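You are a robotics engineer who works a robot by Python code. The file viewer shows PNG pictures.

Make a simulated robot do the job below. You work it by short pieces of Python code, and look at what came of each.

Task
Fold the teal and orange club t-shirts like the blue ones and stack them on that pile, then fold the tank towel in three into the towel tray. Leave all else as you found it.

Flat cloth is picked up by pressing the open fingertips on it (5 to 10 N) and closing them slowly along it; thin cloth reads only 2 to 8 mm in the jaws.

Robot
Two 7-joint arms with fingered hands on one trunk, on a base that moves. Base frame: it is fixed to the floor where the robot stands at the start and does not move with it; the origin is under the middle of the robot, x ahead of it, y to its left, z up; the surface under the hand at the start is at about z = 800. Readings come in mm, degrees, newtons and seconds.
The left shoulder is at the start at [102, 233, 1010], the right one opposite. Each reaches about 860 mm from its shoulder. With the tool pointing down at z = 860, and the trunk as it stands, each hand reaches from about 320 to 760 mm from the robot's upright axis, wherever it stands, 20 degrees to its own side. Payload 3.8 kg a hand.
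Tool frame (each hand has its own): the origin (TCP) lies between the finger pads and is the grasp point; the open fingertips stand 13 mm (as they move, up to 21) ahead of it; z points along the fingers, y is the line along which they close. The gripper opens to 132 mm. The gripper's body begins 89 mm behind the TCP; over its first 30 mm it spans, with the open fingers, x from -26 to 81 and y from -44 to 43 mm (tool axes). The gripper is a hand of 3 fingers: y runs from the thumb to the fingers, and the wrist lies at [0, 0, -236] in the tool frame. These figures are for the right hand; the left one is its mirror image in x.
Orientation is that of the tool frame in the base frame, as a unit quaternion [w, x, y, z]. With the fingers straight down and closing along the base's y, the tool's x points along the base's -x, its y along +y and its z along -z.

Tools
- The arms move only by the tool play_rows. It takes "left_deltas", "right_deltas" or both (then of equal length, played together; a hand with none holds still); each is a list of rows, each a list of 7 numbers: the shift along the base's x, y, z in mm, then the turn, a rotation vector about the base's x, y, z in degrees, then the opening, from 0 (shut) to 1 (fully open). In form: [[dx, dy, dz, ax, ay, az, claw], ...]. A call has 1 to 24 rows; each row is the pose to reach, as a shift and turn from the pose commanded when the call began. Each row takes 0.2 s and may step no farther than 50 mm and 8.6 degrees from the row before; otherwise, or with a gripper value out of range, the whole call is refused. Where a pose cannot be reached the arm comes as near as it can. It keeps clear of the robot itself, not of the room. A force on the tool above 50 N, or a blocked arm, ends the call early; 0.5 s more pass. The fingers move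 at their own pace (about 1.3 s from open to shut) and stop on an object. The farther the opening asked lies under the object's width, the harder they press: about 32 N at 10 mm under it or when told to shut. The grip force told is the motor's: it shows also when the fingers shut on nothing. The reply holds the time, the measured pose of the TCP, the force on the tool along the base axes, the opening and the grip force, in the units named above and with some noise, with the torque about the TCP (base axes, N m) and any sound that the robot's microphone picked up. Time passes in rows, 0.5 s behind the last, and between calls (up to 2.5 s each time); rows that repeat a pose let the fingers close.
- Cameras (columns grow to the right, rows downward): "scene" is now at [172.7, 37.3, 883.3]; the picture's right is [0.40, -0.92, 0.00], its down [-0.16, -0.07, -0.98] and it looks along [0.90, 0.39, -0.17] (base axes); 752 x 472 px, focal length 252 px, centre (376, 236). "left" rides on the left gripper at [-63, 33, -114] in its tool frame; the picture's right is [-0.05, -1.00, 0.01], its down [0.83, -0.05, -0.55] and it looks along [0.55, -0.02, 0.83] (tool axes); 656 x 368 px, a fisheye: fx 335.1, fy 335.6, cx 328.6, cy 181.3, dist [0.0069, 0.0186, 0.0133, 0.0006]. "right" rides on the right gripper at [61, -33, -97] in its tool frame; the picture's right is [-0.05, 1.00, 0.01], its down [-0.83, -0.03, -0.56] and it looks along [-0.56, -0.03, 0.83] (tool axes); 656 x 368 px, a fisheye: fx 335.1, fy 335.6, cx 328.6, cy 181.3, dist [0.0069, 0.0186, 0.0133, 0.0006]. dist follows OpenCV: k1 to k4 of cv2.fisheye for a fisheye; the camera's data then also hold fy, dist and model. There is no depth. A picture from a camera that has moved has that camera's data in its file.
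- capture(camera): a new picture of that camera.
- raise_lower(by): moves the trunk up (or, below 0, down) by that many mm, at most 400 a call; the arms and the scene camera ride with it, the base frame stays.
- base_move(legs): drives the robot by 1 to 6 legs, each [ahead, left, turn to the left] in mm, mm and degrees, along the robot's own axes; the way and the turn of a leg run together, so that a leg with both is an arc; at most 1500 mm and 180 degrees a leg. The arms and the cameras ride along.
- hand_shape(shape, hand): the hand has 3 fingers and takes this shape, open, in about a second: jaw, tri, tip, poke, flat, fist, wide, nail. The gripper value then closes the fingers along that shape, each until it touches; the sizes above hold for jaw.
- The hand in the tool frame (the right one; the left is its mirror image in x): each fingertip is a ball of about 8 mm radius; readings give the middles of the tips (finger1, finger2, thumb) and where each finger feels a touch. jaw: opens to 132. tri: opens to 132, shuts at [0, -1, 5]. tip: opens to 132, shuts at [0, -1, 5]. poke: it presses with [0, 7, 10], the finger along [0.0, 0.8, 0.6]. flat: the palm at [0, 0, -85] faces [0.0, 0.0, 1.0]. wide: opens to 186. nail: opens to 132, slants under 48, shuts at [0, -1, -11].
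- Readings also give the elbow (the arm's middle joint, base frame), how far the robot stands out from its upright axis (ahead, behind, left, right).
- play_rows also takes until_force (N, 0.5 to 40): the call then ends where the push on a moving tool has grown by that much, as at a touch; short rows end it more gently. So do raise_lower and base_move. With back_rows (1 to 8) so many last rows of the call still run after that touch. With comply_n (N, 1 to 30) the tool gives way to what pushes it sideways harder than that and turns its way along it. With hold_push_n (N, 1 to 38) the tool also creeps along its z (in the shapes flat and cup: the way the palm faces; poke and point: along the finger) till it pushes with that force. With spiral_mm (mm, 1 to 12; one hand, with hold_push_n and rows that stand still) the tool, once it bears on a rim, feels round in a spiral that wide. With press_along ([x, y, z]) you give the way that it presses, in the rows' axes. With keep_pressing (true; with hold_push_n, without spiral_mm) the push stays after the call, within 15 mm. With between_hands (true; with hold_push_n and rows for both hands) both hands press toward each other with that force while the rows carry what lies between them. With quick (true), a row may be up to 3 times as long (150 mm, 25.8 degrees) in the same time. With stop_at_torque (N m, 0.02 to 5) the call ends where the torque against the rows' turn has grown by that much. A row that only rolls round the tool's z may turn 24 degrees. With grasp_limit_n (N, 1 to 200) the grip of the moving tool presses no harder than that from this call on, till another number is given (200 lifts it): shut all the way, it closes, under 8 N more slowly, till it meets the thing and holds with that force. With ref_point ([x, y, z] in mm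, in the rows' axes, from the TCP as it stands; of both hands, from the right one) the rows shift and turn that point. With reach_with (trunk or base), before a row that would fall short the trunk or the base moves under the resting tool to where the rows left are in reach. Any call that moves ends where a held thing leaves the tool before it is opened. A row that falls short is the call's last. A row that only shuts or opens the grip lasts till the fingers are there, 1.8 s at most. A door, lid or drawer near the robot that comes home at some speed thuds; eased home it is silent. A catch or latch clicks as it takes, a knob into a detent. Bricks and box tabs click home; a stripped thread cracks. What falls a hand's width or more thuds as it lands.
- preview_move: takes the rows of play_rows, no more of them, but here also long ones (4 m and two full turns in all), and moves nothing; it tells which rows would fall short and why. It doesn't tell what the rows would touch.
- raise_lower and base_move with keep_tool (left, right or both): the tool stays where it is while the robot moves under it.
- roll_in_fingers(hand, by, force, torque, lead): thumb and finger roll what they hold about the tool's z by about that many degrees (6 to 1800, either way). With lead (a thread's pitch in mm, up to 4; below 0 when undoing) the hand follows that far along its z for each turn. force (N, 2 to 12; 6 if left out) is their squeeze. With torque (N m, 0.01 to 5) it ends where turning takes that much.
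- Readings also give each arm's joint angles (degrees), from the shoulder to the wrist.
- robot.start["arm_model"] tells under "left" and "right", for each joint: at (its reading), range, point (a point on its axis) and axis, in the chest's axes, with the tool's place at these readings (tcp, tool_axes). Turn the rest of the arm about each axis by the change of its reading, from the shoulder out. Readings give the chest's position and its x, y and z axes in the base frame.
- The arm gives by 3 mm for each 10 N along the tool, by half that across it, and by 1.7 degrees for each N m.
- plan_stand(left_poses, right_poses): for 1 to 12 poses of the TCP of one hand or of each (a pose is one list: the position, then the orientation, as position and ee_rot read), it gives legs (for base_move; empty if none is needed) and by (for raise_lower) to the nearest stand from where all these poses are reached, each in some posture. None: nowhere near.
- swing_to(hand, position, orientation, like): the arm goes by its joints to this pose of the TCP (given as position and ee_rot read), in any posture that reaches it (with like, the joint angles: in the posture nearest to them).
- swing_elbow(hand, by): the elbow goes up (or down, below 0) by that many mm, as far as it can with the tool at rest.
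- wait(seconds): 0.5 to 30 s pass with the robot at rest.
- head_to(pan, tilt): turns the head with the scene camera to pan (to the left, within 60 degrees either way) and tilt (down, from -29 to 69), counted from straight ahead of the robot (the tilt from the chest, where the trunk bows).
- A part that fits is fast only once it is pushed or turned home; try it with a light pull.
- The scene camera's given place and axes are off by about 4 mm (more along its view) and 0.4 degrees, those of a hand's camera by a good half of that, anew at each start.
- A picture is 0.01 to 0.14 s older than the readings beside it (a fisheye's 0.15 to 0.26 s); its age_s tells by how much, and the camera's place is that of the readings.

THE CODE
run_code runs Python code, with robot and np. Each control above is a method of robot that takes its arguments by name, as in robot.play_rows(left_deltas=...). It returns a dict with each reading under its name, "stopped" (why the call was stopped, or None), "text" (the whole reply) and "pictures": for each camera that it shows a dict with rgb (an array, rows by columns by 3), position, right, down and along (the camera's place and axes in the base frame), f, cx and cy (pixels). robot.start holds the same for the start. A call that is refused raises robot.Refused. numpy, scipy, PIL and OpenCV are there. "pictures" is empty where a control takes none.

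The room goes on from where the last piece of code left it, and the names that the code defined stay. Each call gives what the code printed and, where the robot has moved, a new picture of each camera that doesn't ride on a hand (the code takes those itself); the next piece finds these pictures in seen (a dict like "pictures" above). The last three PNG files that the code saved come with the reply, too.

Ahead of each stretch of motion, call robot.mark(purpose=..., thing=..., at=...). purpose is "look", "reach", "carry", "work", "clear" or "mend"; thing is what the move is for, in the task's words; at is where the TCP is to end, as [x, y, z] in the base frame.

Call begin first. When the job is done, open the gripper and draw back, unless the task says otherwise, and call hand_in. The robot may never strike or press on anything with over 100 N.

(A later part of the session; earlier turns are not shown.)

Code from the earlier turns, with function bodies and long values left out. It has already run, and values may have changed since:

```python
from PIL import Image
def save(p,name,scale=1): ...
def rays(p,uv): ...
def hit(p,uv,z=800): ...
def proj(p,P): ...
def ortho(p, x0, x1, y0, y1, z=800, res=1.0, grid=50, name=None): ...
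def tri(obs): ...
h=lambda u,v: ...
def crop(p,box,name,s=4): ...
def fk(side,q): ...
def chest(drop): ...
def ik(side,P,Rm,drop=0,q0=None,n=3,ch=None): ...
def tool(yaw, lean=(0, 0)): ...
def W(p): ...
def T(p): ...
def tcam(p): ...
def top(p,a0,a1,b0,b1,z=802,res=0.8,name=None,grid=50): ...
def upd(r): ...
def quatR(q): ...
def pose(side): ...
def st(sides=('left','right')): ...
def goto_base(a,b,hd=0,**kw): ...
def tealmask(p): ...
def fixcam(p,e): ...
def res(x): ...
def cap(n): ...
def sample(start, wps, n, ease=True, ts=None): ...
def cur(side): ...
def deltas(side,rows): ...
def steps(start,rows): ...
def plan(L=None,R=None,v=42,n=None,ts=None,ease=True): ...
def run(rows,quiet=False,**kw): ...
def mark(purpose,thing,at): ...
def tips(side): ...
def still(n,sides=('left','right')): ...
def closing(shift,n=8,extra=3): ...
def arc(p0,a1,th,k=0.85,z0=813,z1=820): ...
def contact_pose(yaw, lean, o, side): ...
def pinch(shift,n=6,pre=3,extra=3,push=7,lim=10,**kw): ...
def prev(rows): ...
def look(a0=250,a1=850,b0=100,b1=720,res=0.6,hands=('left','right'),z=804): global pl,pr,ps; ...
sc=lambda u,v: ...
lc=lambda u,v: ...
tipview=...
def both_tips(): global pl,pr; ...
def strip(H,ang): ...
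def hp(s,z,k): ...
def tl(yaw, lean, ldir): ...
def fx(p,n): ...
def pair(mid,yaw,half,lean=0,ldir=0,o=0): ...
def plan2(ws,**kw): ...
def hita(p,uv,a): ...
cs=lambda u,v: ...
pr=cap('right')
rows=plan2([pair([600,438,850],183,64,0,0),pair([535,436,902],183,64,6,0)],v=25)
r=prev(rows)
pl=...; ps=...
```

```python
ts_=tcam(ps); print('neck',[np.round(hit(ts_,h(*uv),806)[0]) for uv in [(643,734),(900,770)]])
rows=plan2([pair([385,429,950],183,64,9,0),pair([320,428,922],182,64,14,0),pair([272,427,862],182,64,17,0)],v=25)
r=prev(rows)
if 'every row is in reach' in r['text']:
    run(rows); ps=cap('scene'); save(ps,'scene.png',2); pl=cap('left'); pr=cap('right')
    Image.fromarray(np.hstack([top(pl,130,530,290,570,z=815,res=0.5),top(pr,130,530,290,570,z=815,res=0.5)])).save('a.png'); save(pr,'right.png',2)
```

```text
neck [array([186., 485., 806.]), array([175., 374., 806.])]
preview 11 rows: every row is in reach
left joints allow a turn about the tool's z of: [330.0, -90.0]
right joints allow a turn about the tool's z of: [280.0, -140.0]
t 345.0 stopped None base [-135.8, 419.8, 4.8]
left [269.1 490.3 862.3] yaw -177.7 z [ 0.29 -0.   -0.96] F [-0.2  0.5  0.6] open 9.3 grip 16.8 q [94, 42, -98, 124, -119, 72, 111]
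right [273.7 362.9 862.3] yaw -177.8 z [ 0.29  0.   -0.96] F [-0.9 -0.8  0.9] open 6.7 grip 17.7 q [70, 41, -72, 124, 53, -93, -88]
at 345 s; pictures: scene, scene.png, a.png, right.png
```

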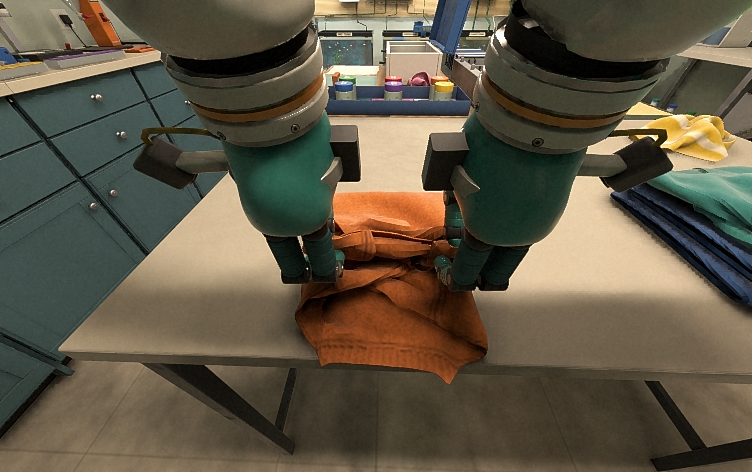

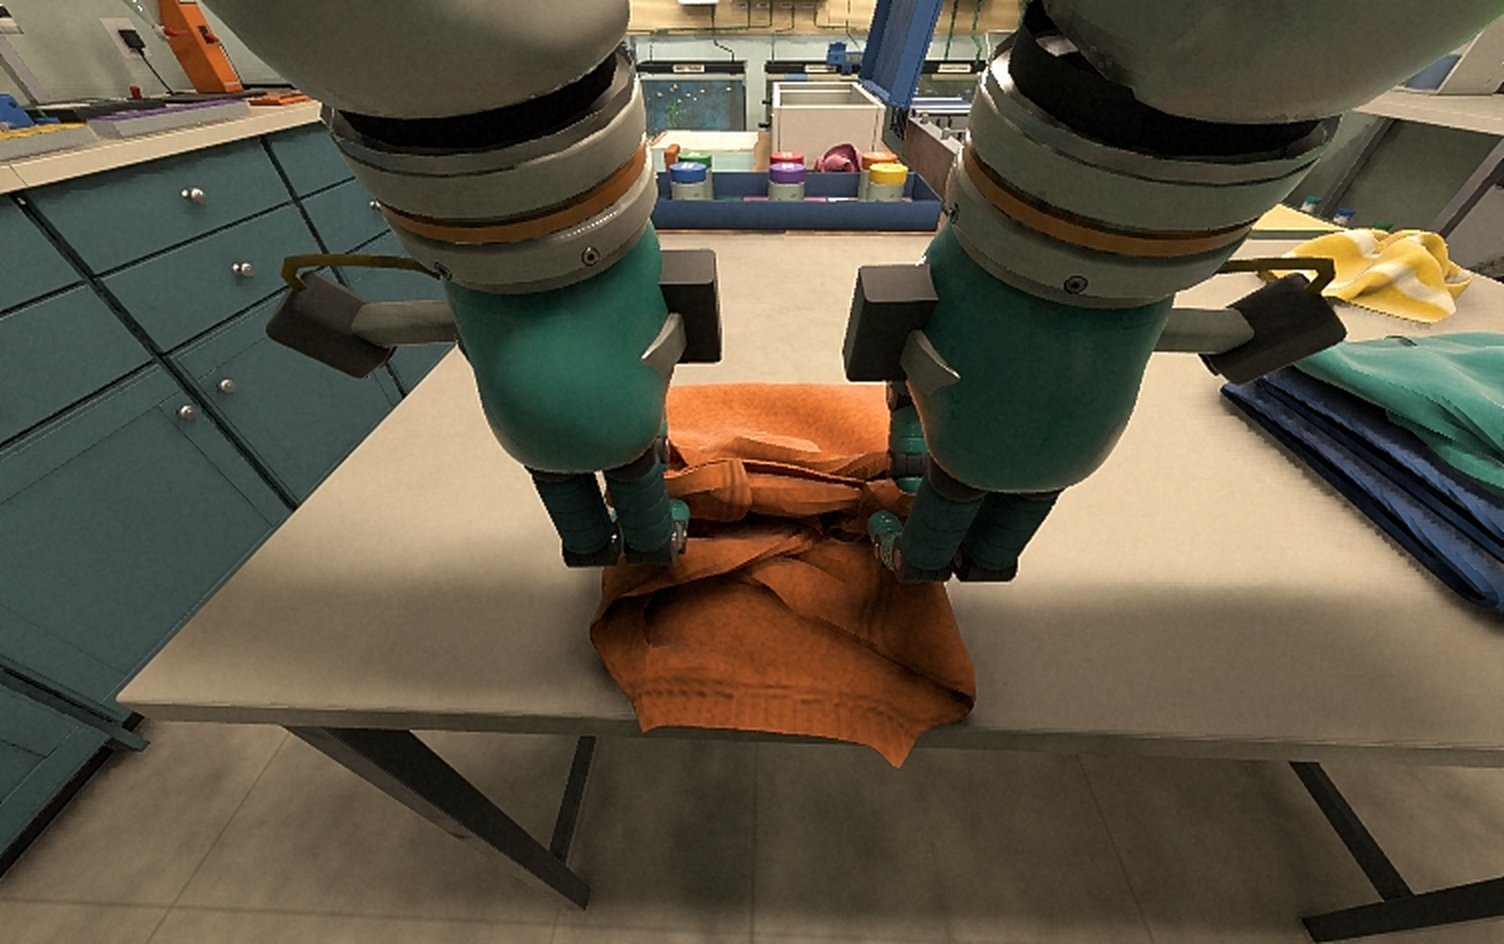

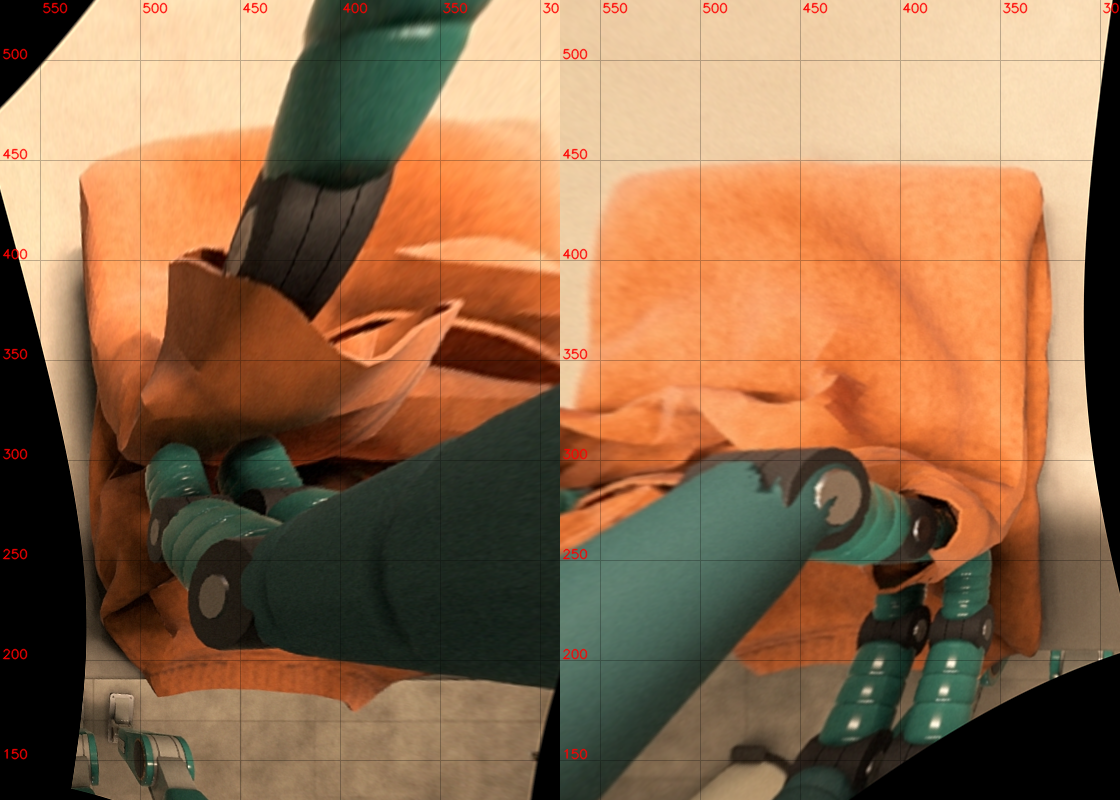

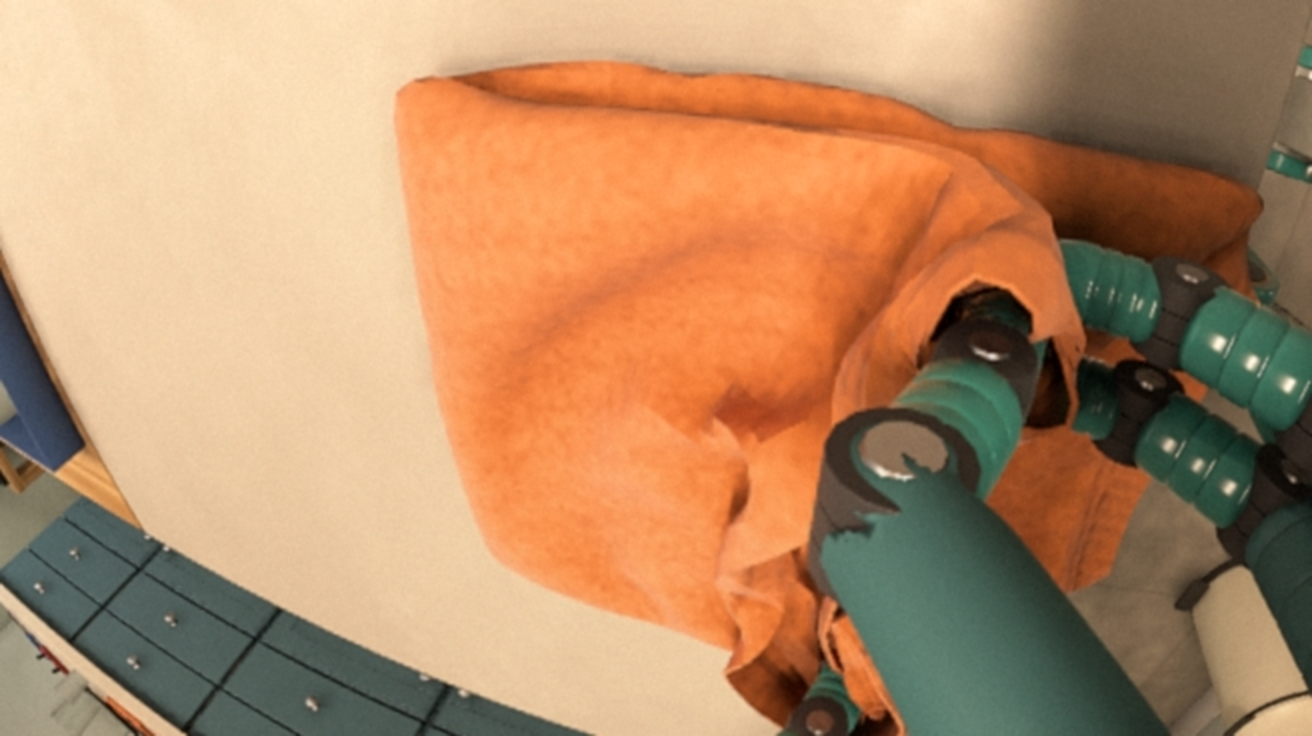

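```python
mark('work','orange t-shirt',[232,490,852])
rows=plan2([pair([234,427,852],182,64,8,0)],n=4)
rel=plan2([pair([234,427,852],182,64,8,0)],n=1)
r=prev(rows)
if 'every row is in reach' in r['text']:
    run(rows,quiet=True)
    mark('clear','orange t-shirt',[215,490,905])
    rows=plan2([pair([222,427,852],182,64,4,0,26),pair([212,427,858],182,64,0,0,34),pair([204,427,880],182,64,-4,0,34),pair([215,427,912],182,64,-4,0,36)],n=9,ts=[0.3,0.5,0.75,1],ease=False)
    r=prev(rows)
    if 'every row is in reach' in r['text']: run(rows)
    ps=cap('scene'); save(ps,'scene.png',2); pl=cap('left'); pr=cap('right')
    Image.fromarray(np.hstack([top(pl,130,530,290,570,z=820,res=0.5),top(pr,130,530,290,570,z=820,res=0.5)])).save('a.png'); save(pr,'right.png',2)
```

```text
preview 4 rows: every row is in reach
left joints allow a turn about the tool's z of: [320.0, -90.0]
right joints allow a turn about the tool's z of: [270.0, -90.0]
preview 9 rows: every row is in reach
left joints allow a turn about the tool's z of: [260.0, -130.0]
right joints allow a turn about the tool's z of: [260.0, -80.0]
t 348.9 stopped None base [-135.8, 419.8, 4.8]
left [212.4 491.3 911.9] yaw -177.8 z [-0.07  0.   -1.  ] F [0.5 0.3 0.9] open 33.9 grip 0.0 q [97, 46, -90, 121, -87, 73, 96]
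right [217.6 362.8 911.6] yaw -178.1 z [-0.07  0.   -1.  ] F [-0.1 -0.6  0.8] open 34.1 grip 0.1 q [72, 41, -62, 121, 82, -98, -90]
at 349 s; pictures: scene, scene.png, a.png, right.png
```

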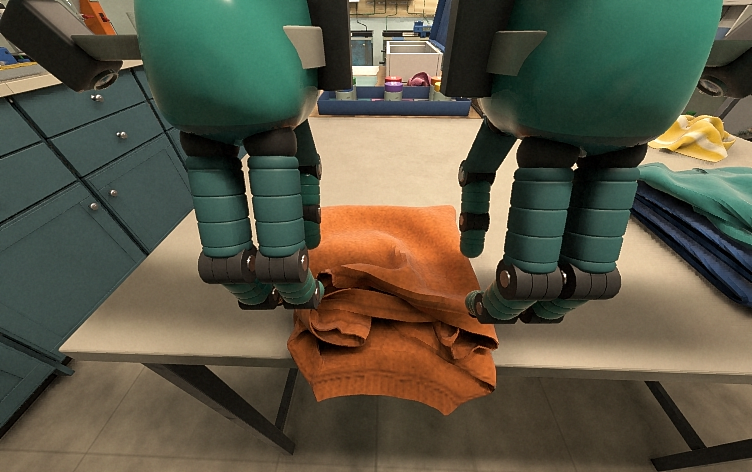

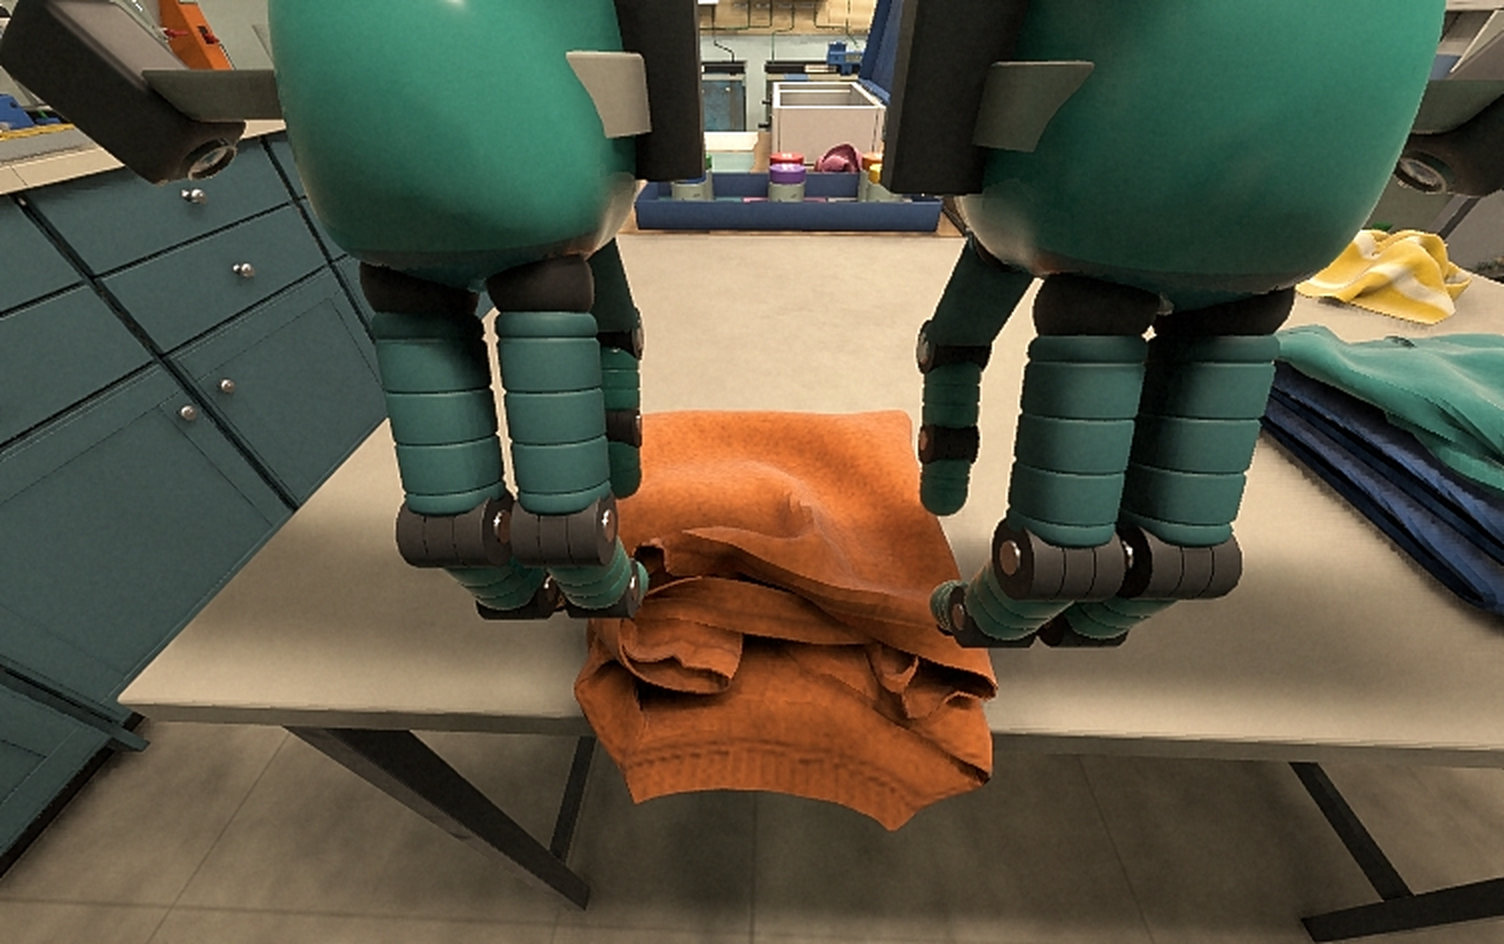

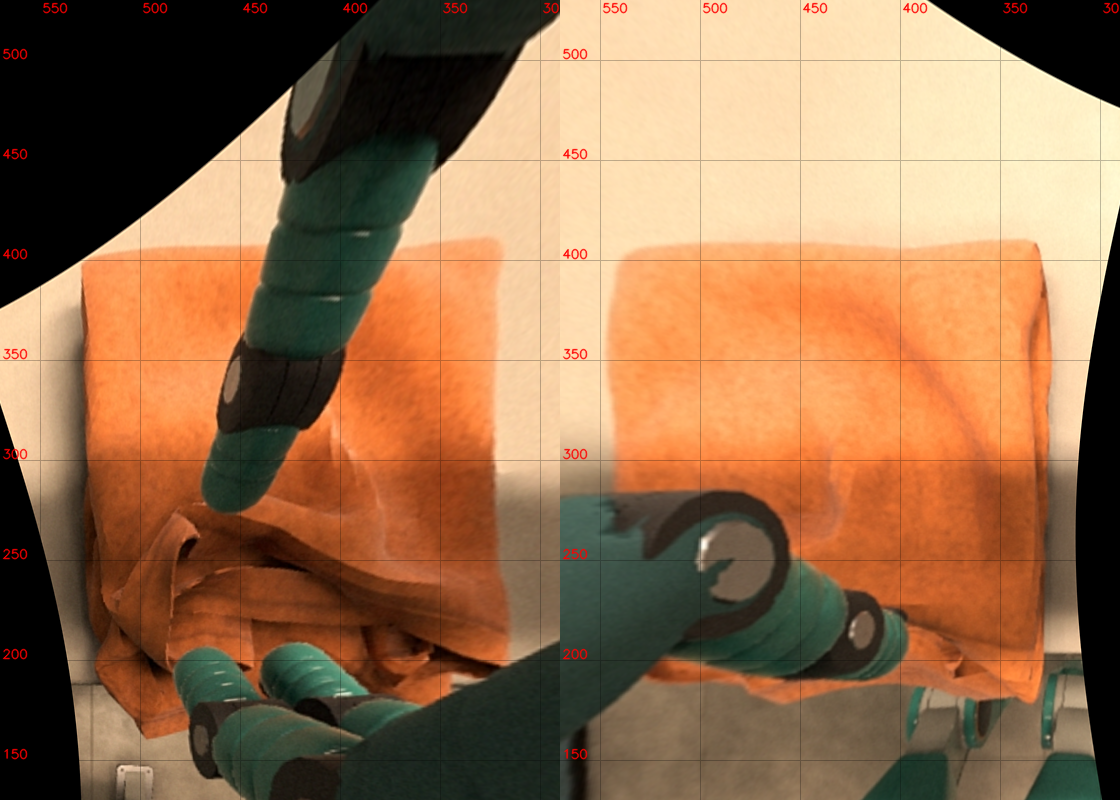

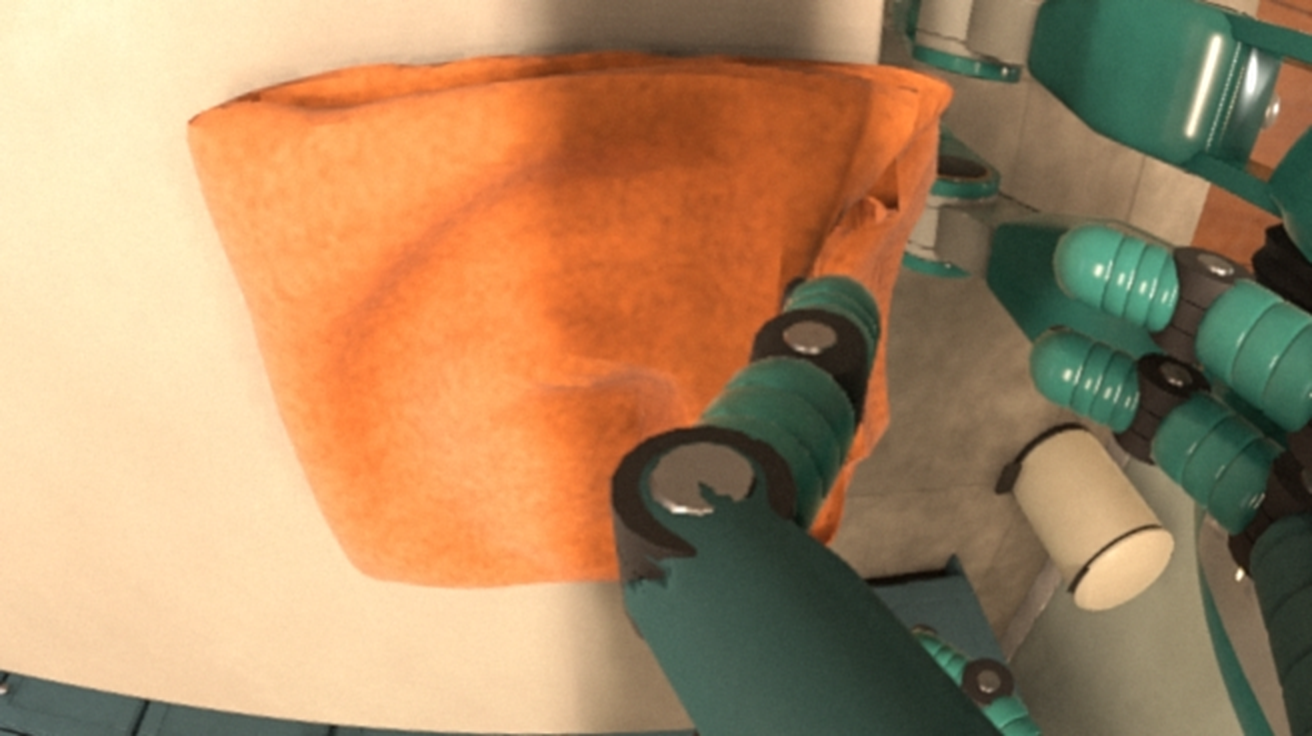

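```python
mark('reach','orange t-shirt',[386,490,820])
rows=plan2([pair([320,428,905],182,62,-3,0,48),pair([386,429,858],181,61,-3,0,52)],v=32)
r=prev(rows)
if 'every row is in reach' in r['text']:
    run(rows); ps=cap('scene'); pl=cap('left'); pr=cap('right'); save(ps,'scene.png',2)
    Image.fromarray(np.hstack([tipview('left',pl,None,z=814)[:700,:700],tipview('right',pr,None,z=814)[:700,:700]])).save('a.png')
```

```text
preview 7 rows: every row is in reach
left joints allow a turn about the tool's z of: [230.0, -110.0]
right joints allow a turn about the tool's z of: [300.0, -50.0]
t 350.7 stopped None base [-135.8, 419.8, 4.8]
left [385.5 489.8 858.4] yaw -179.0 z [-0.05 -0.01 -1.  ] F [-0.4  0.5  1. ] open 49.9 grip 0.0 q [91, 34, -89, 79, -85, 74, 63]
right [387.2 367.7 858.7] yaw -178.9 z [-0.05 -0.   -1.  ] F [-0.1 -0.4  1. ] open 49.9 grip 0.0 q [76, 31, -65, 79, 77, -91, -120]
at 351 s; pictures: scene, scene.png, a.png
```

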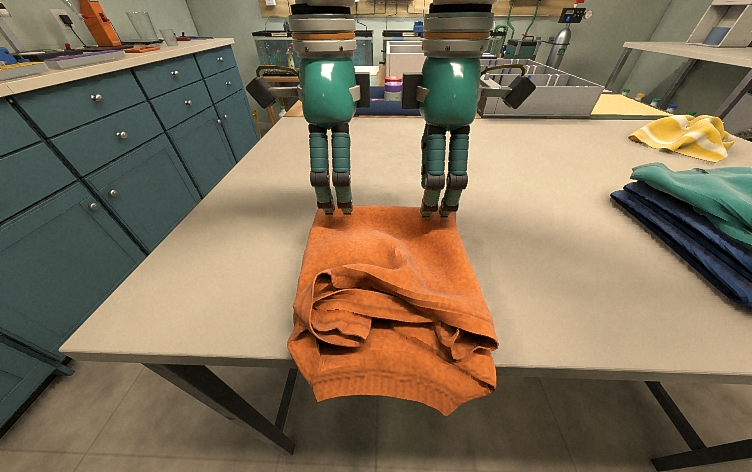

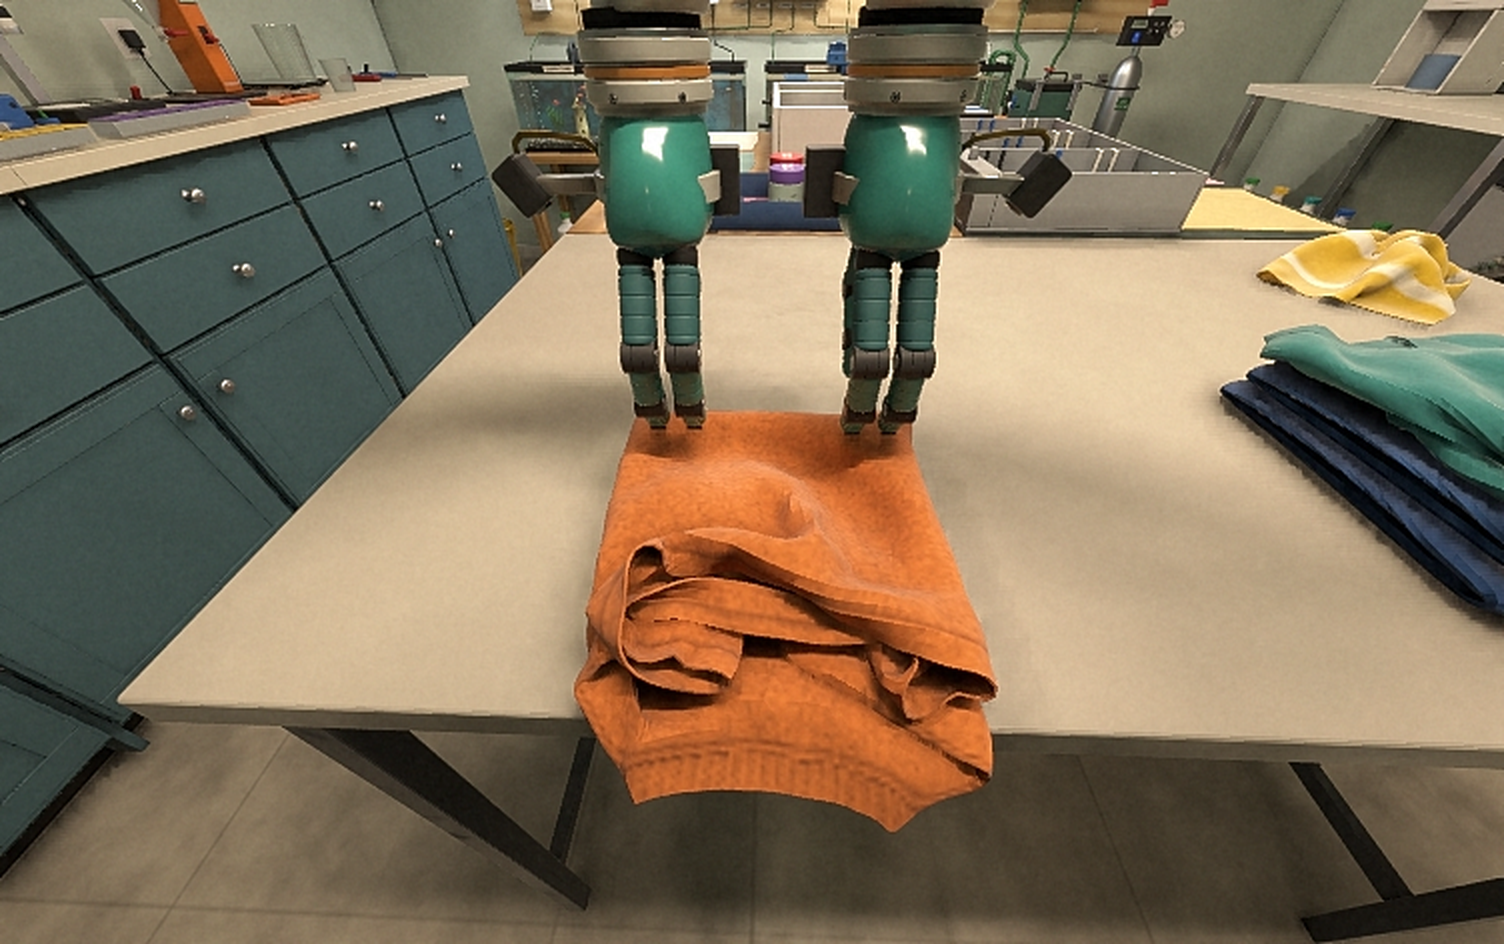

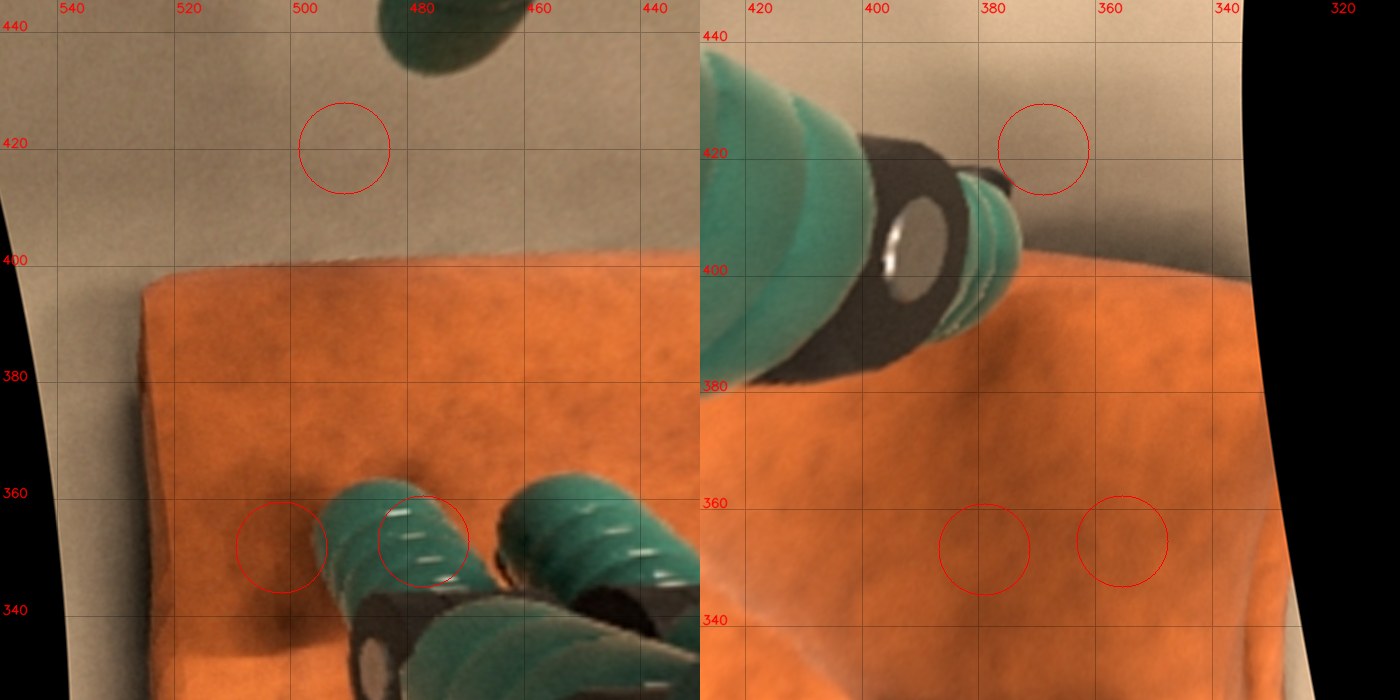

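```python
run(plan(L=[(np.array([379,488,821]),tool(181,(-5,0)),51)],R=[(np.array([381,366,821]),tool(181,(-5,0)),51)],n=3),quiet=True)
pinch({'left':[-4,0,0],'right':[-4,0,0]},n=8,pre=3,extra=2,push=7,lim=18)
pl=cap('left'); pr=cap('right'); Image.fromarray(np.vstack([pl['rgb'],pr['rgb']])).resize((984,1104)).save('a.png')
```

```text
left joints allow a turn about the tool's z of: [230.0, -110.0]
right joints allow a turn about the tool's z of: [310.0, -50.0]
left joints allow a turn about the tool's z of: [230.0, -110.0]
right joints allow a turn about the tool's z of: [310.0, -50.0]
t 355.9 stopped None base [-135.8, 419.8, 4.8]
left [375.3 487.4 818.1] yaw -179.1 z [-0.08 -0.   -1.  ] F [ 0.4 -0.1  6.8] open 13.6 grip 17.7 q [88, 32, -91, 76, -86, 72, 62]
right [375.9 366.8 816.8] yaw -178.9 z [-0.08 -0.   -1.  ] F [-0.4 -0.2  7.8] open 13.3 grip 17.9 q [72, 30, -67, 76, 75, -88, -122]
left [[-11.3, 12.2, 4.3], [12.4, 13.0, 3.9], [0.1, -8.7, 1.0]]
right [[11.9, 13.0, 3.5], [-11.5, 13.5, 3.7], [0.4, -8.7, 1.8]]
at 356 s; pictures: scene, a.png
```

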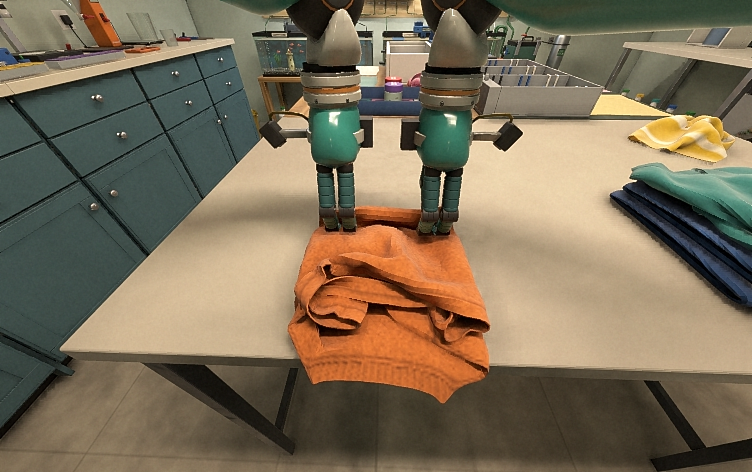

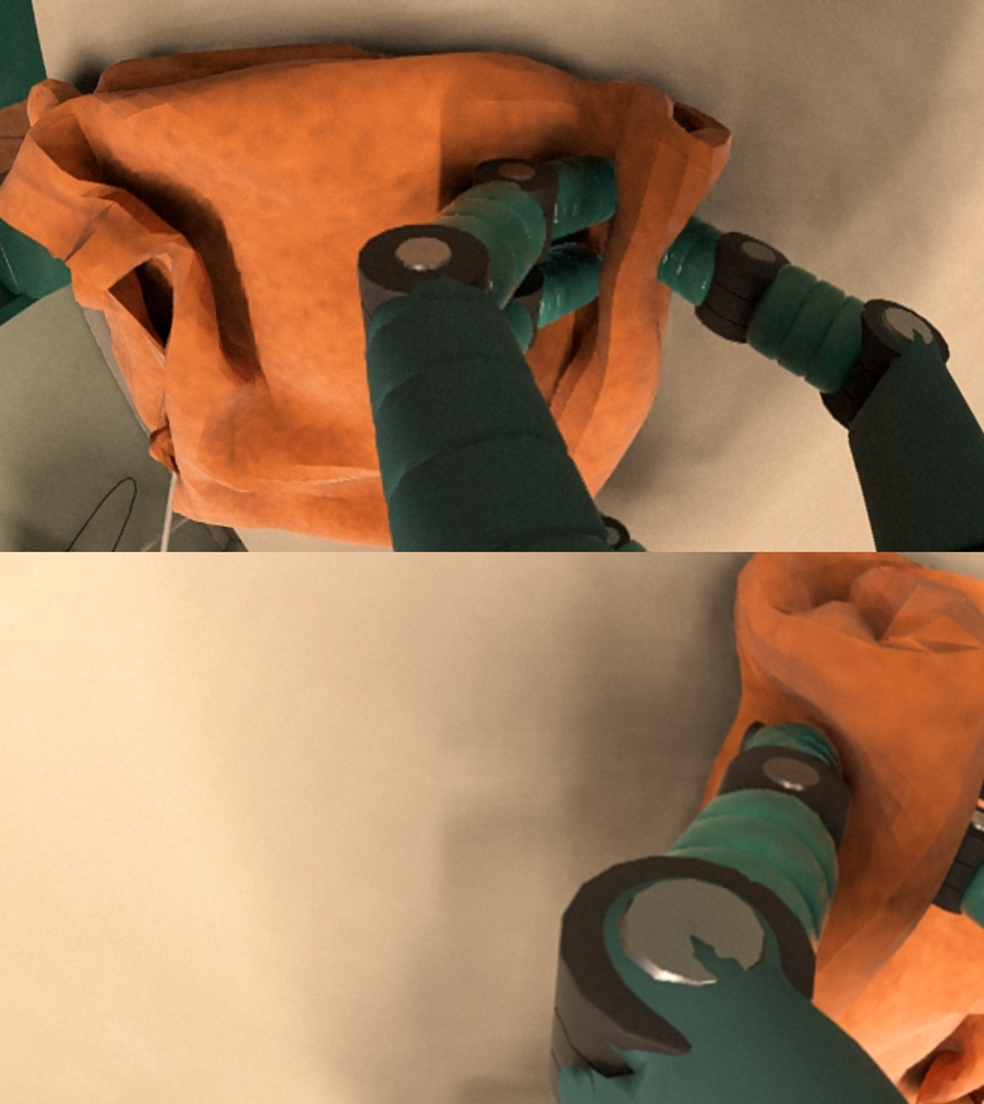

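```python
mark('carry','orange t-shirt',[470,487,1155])
rows=plan2([pair([372,427,880],181,61,-3,0),pair([375,427,990],181,61,3,0),pair([415,427,1095],182,61,10,0),pair([465,427,1158],182,60,16,0)],v=32)
r=prev(rows)
if 'every row is in reach' in r['text']:
    run(rows); ps=cap('scene'); save(ps,'scene.png',2); pl=cap('left'); pr=cap('right'); save(pl,'left.png',2); save(pr,'right.png',2)
```

```text
preview 15 rows: every row is in reach
left joints allow a turn about the tool's z of: [230.0, -110.0]
right joints allow a turn about the tool's z of: [300.0, -40.0]
t 359.4 stopped None base [-135.8, 419.8, 4.8]
left [ 462.7  487.8 1155.1] yaw -178.1 z [ 0.27  0.   -0.96] F [0.1 0.2 0. ] open 11.8 grip 18.6 q [116, 40, -79, 72, -82, 90, 58]
right [ 467.9  366.5 1156. ] yaw -178.2 z [ 0.27  0.   -0.96] F [-1.  -0.4  0.4] open 12.5 grip 17.5 q [104, 37, -58, 71, 82, -102, -126]
at 361 s; pictures: scene, scene.png, left.png, right.png
```

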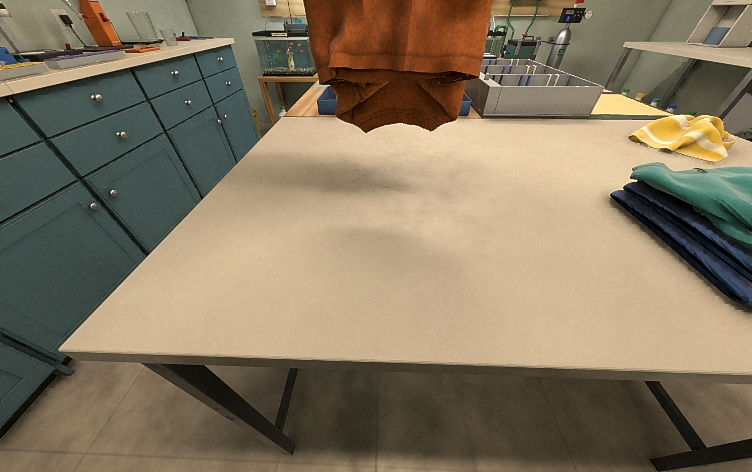

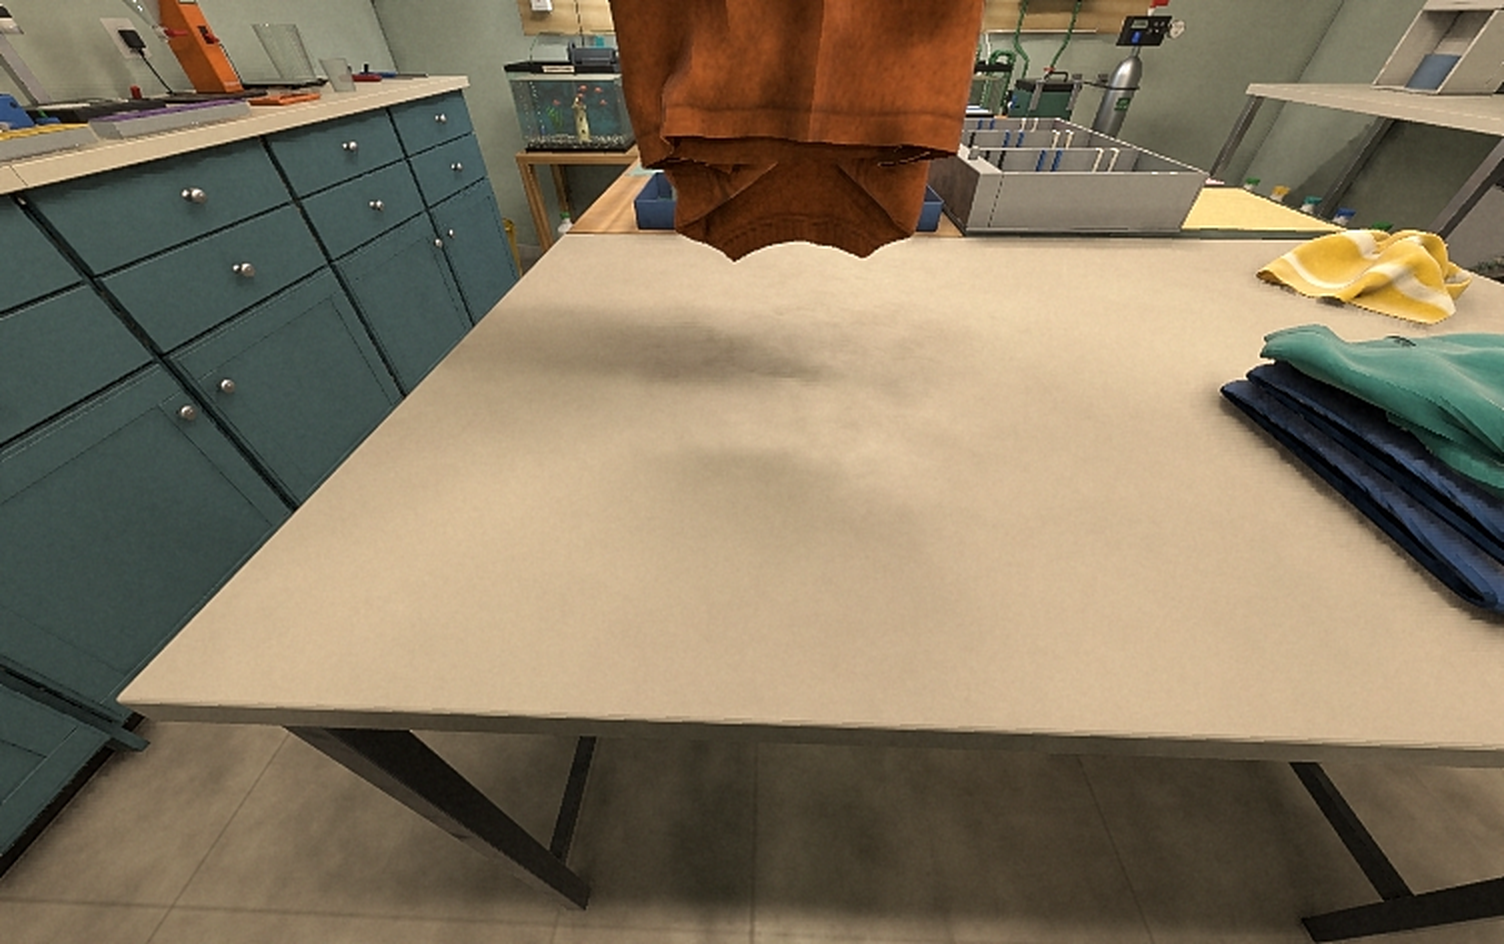

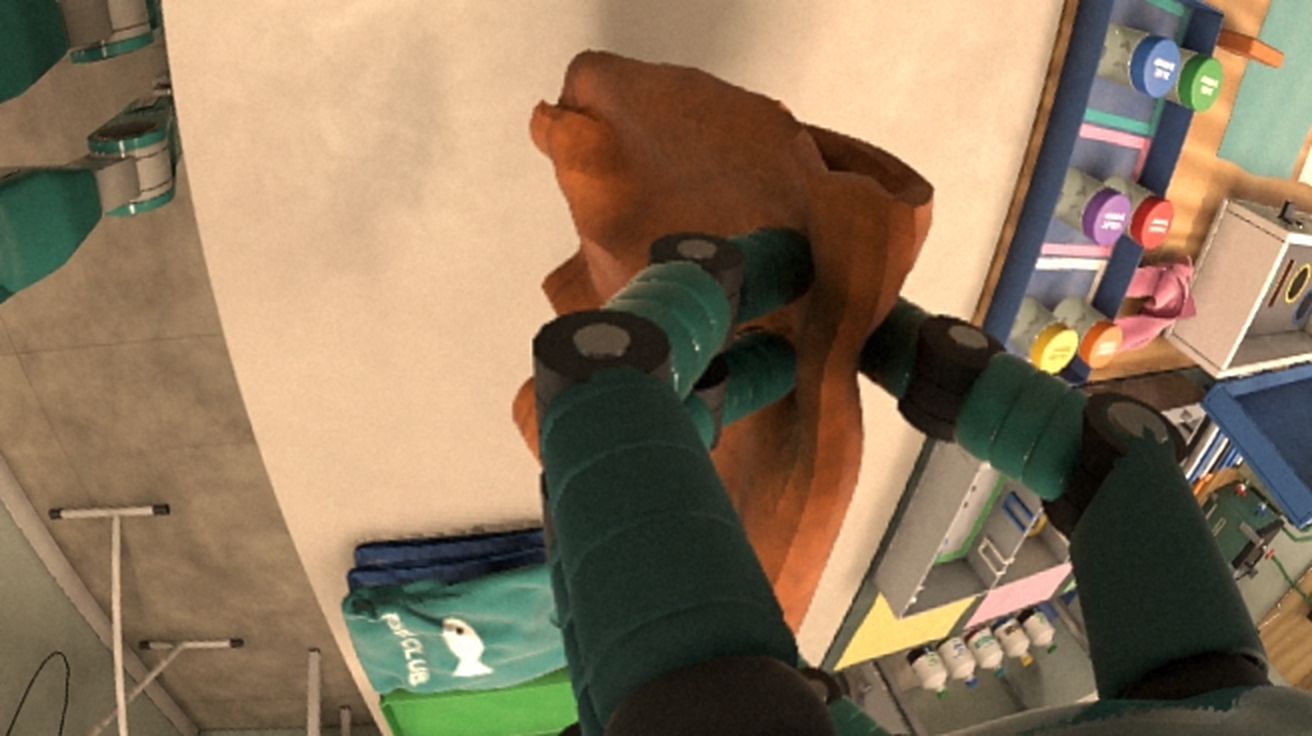

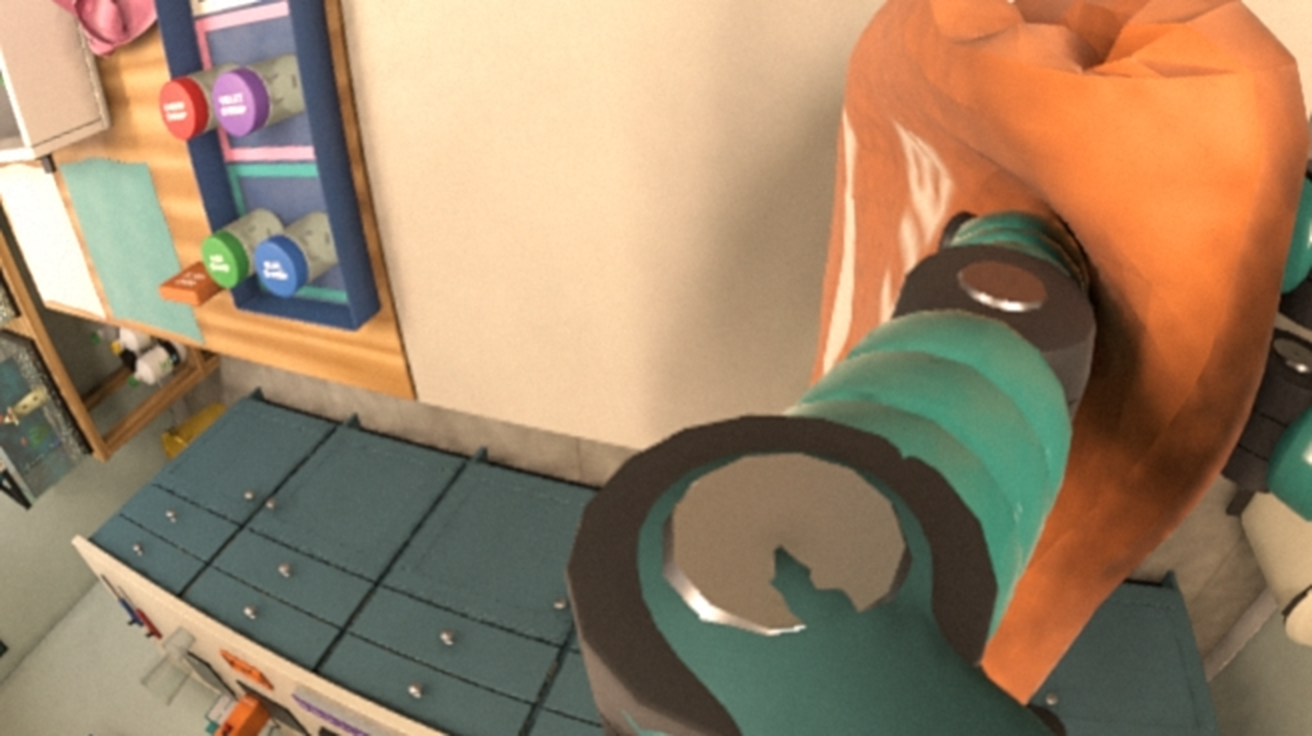

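```python
ts_,tl_=tcam(ps),tcam(pl)
N=tri([(ts_,h(735,262)),(tl_,h(543,287))]); print('neckL',N, 'neckR',np.round(np.ravel(hita(ts_,h(864,258),N[0][0]))))
print('hem',[np.round(np.ravel(hita(ts_,h(*uv),410))) for uv in [(645,166),(800,145),(958,152)]], 'shoulders',[np.round(np.ravel(hita(ts_,h(*uv),N[0][0]+10))) for uv in [(677,230),(916,232)]])
if N[0][2]>900:
    mark('carry','orange t-shirt',[460,15,1156])
    goto_base(-105,-42); st()
    ps=cap('scene'); save(ps,'scene.png',2); pl=cap('left'); pr=cap('right'); save(pl,'left.png',2); save(pr,'right.png',2)
```

```text
neckL (array([423.1, 427.4, 945.6]), [32.7, 32.7]) neckR [423. 375. 931.]
hem [array([410., 502., 982.]), array([410., 419., 992.]), array([410., 337., 990.])] shoulders [array([433., 492., 943.]), array([433., 344., 943.])]
t 365.4 stopped None base [-99.8, -41.1, 5.3]
left [ 460.9   26.  1154.9] yaw -177.8 z [ 0.27  0.   -0.96] F [0.3 0.2 0.1] open 11.8 grip 17.5 q [116, 40, -79, 72, -82, 90, 58]
right [ 466.9  -95.2 1155.5] yaw -177.9 z [ 0.28  0.   -0.96] F [-1.1 -0.6  0.3] open 12.3 grip 18.4 q [104, 37, -58, 71, 82, -102, -126]
at 366 s; pictures: scene, scene.png, left.png, right.png
```

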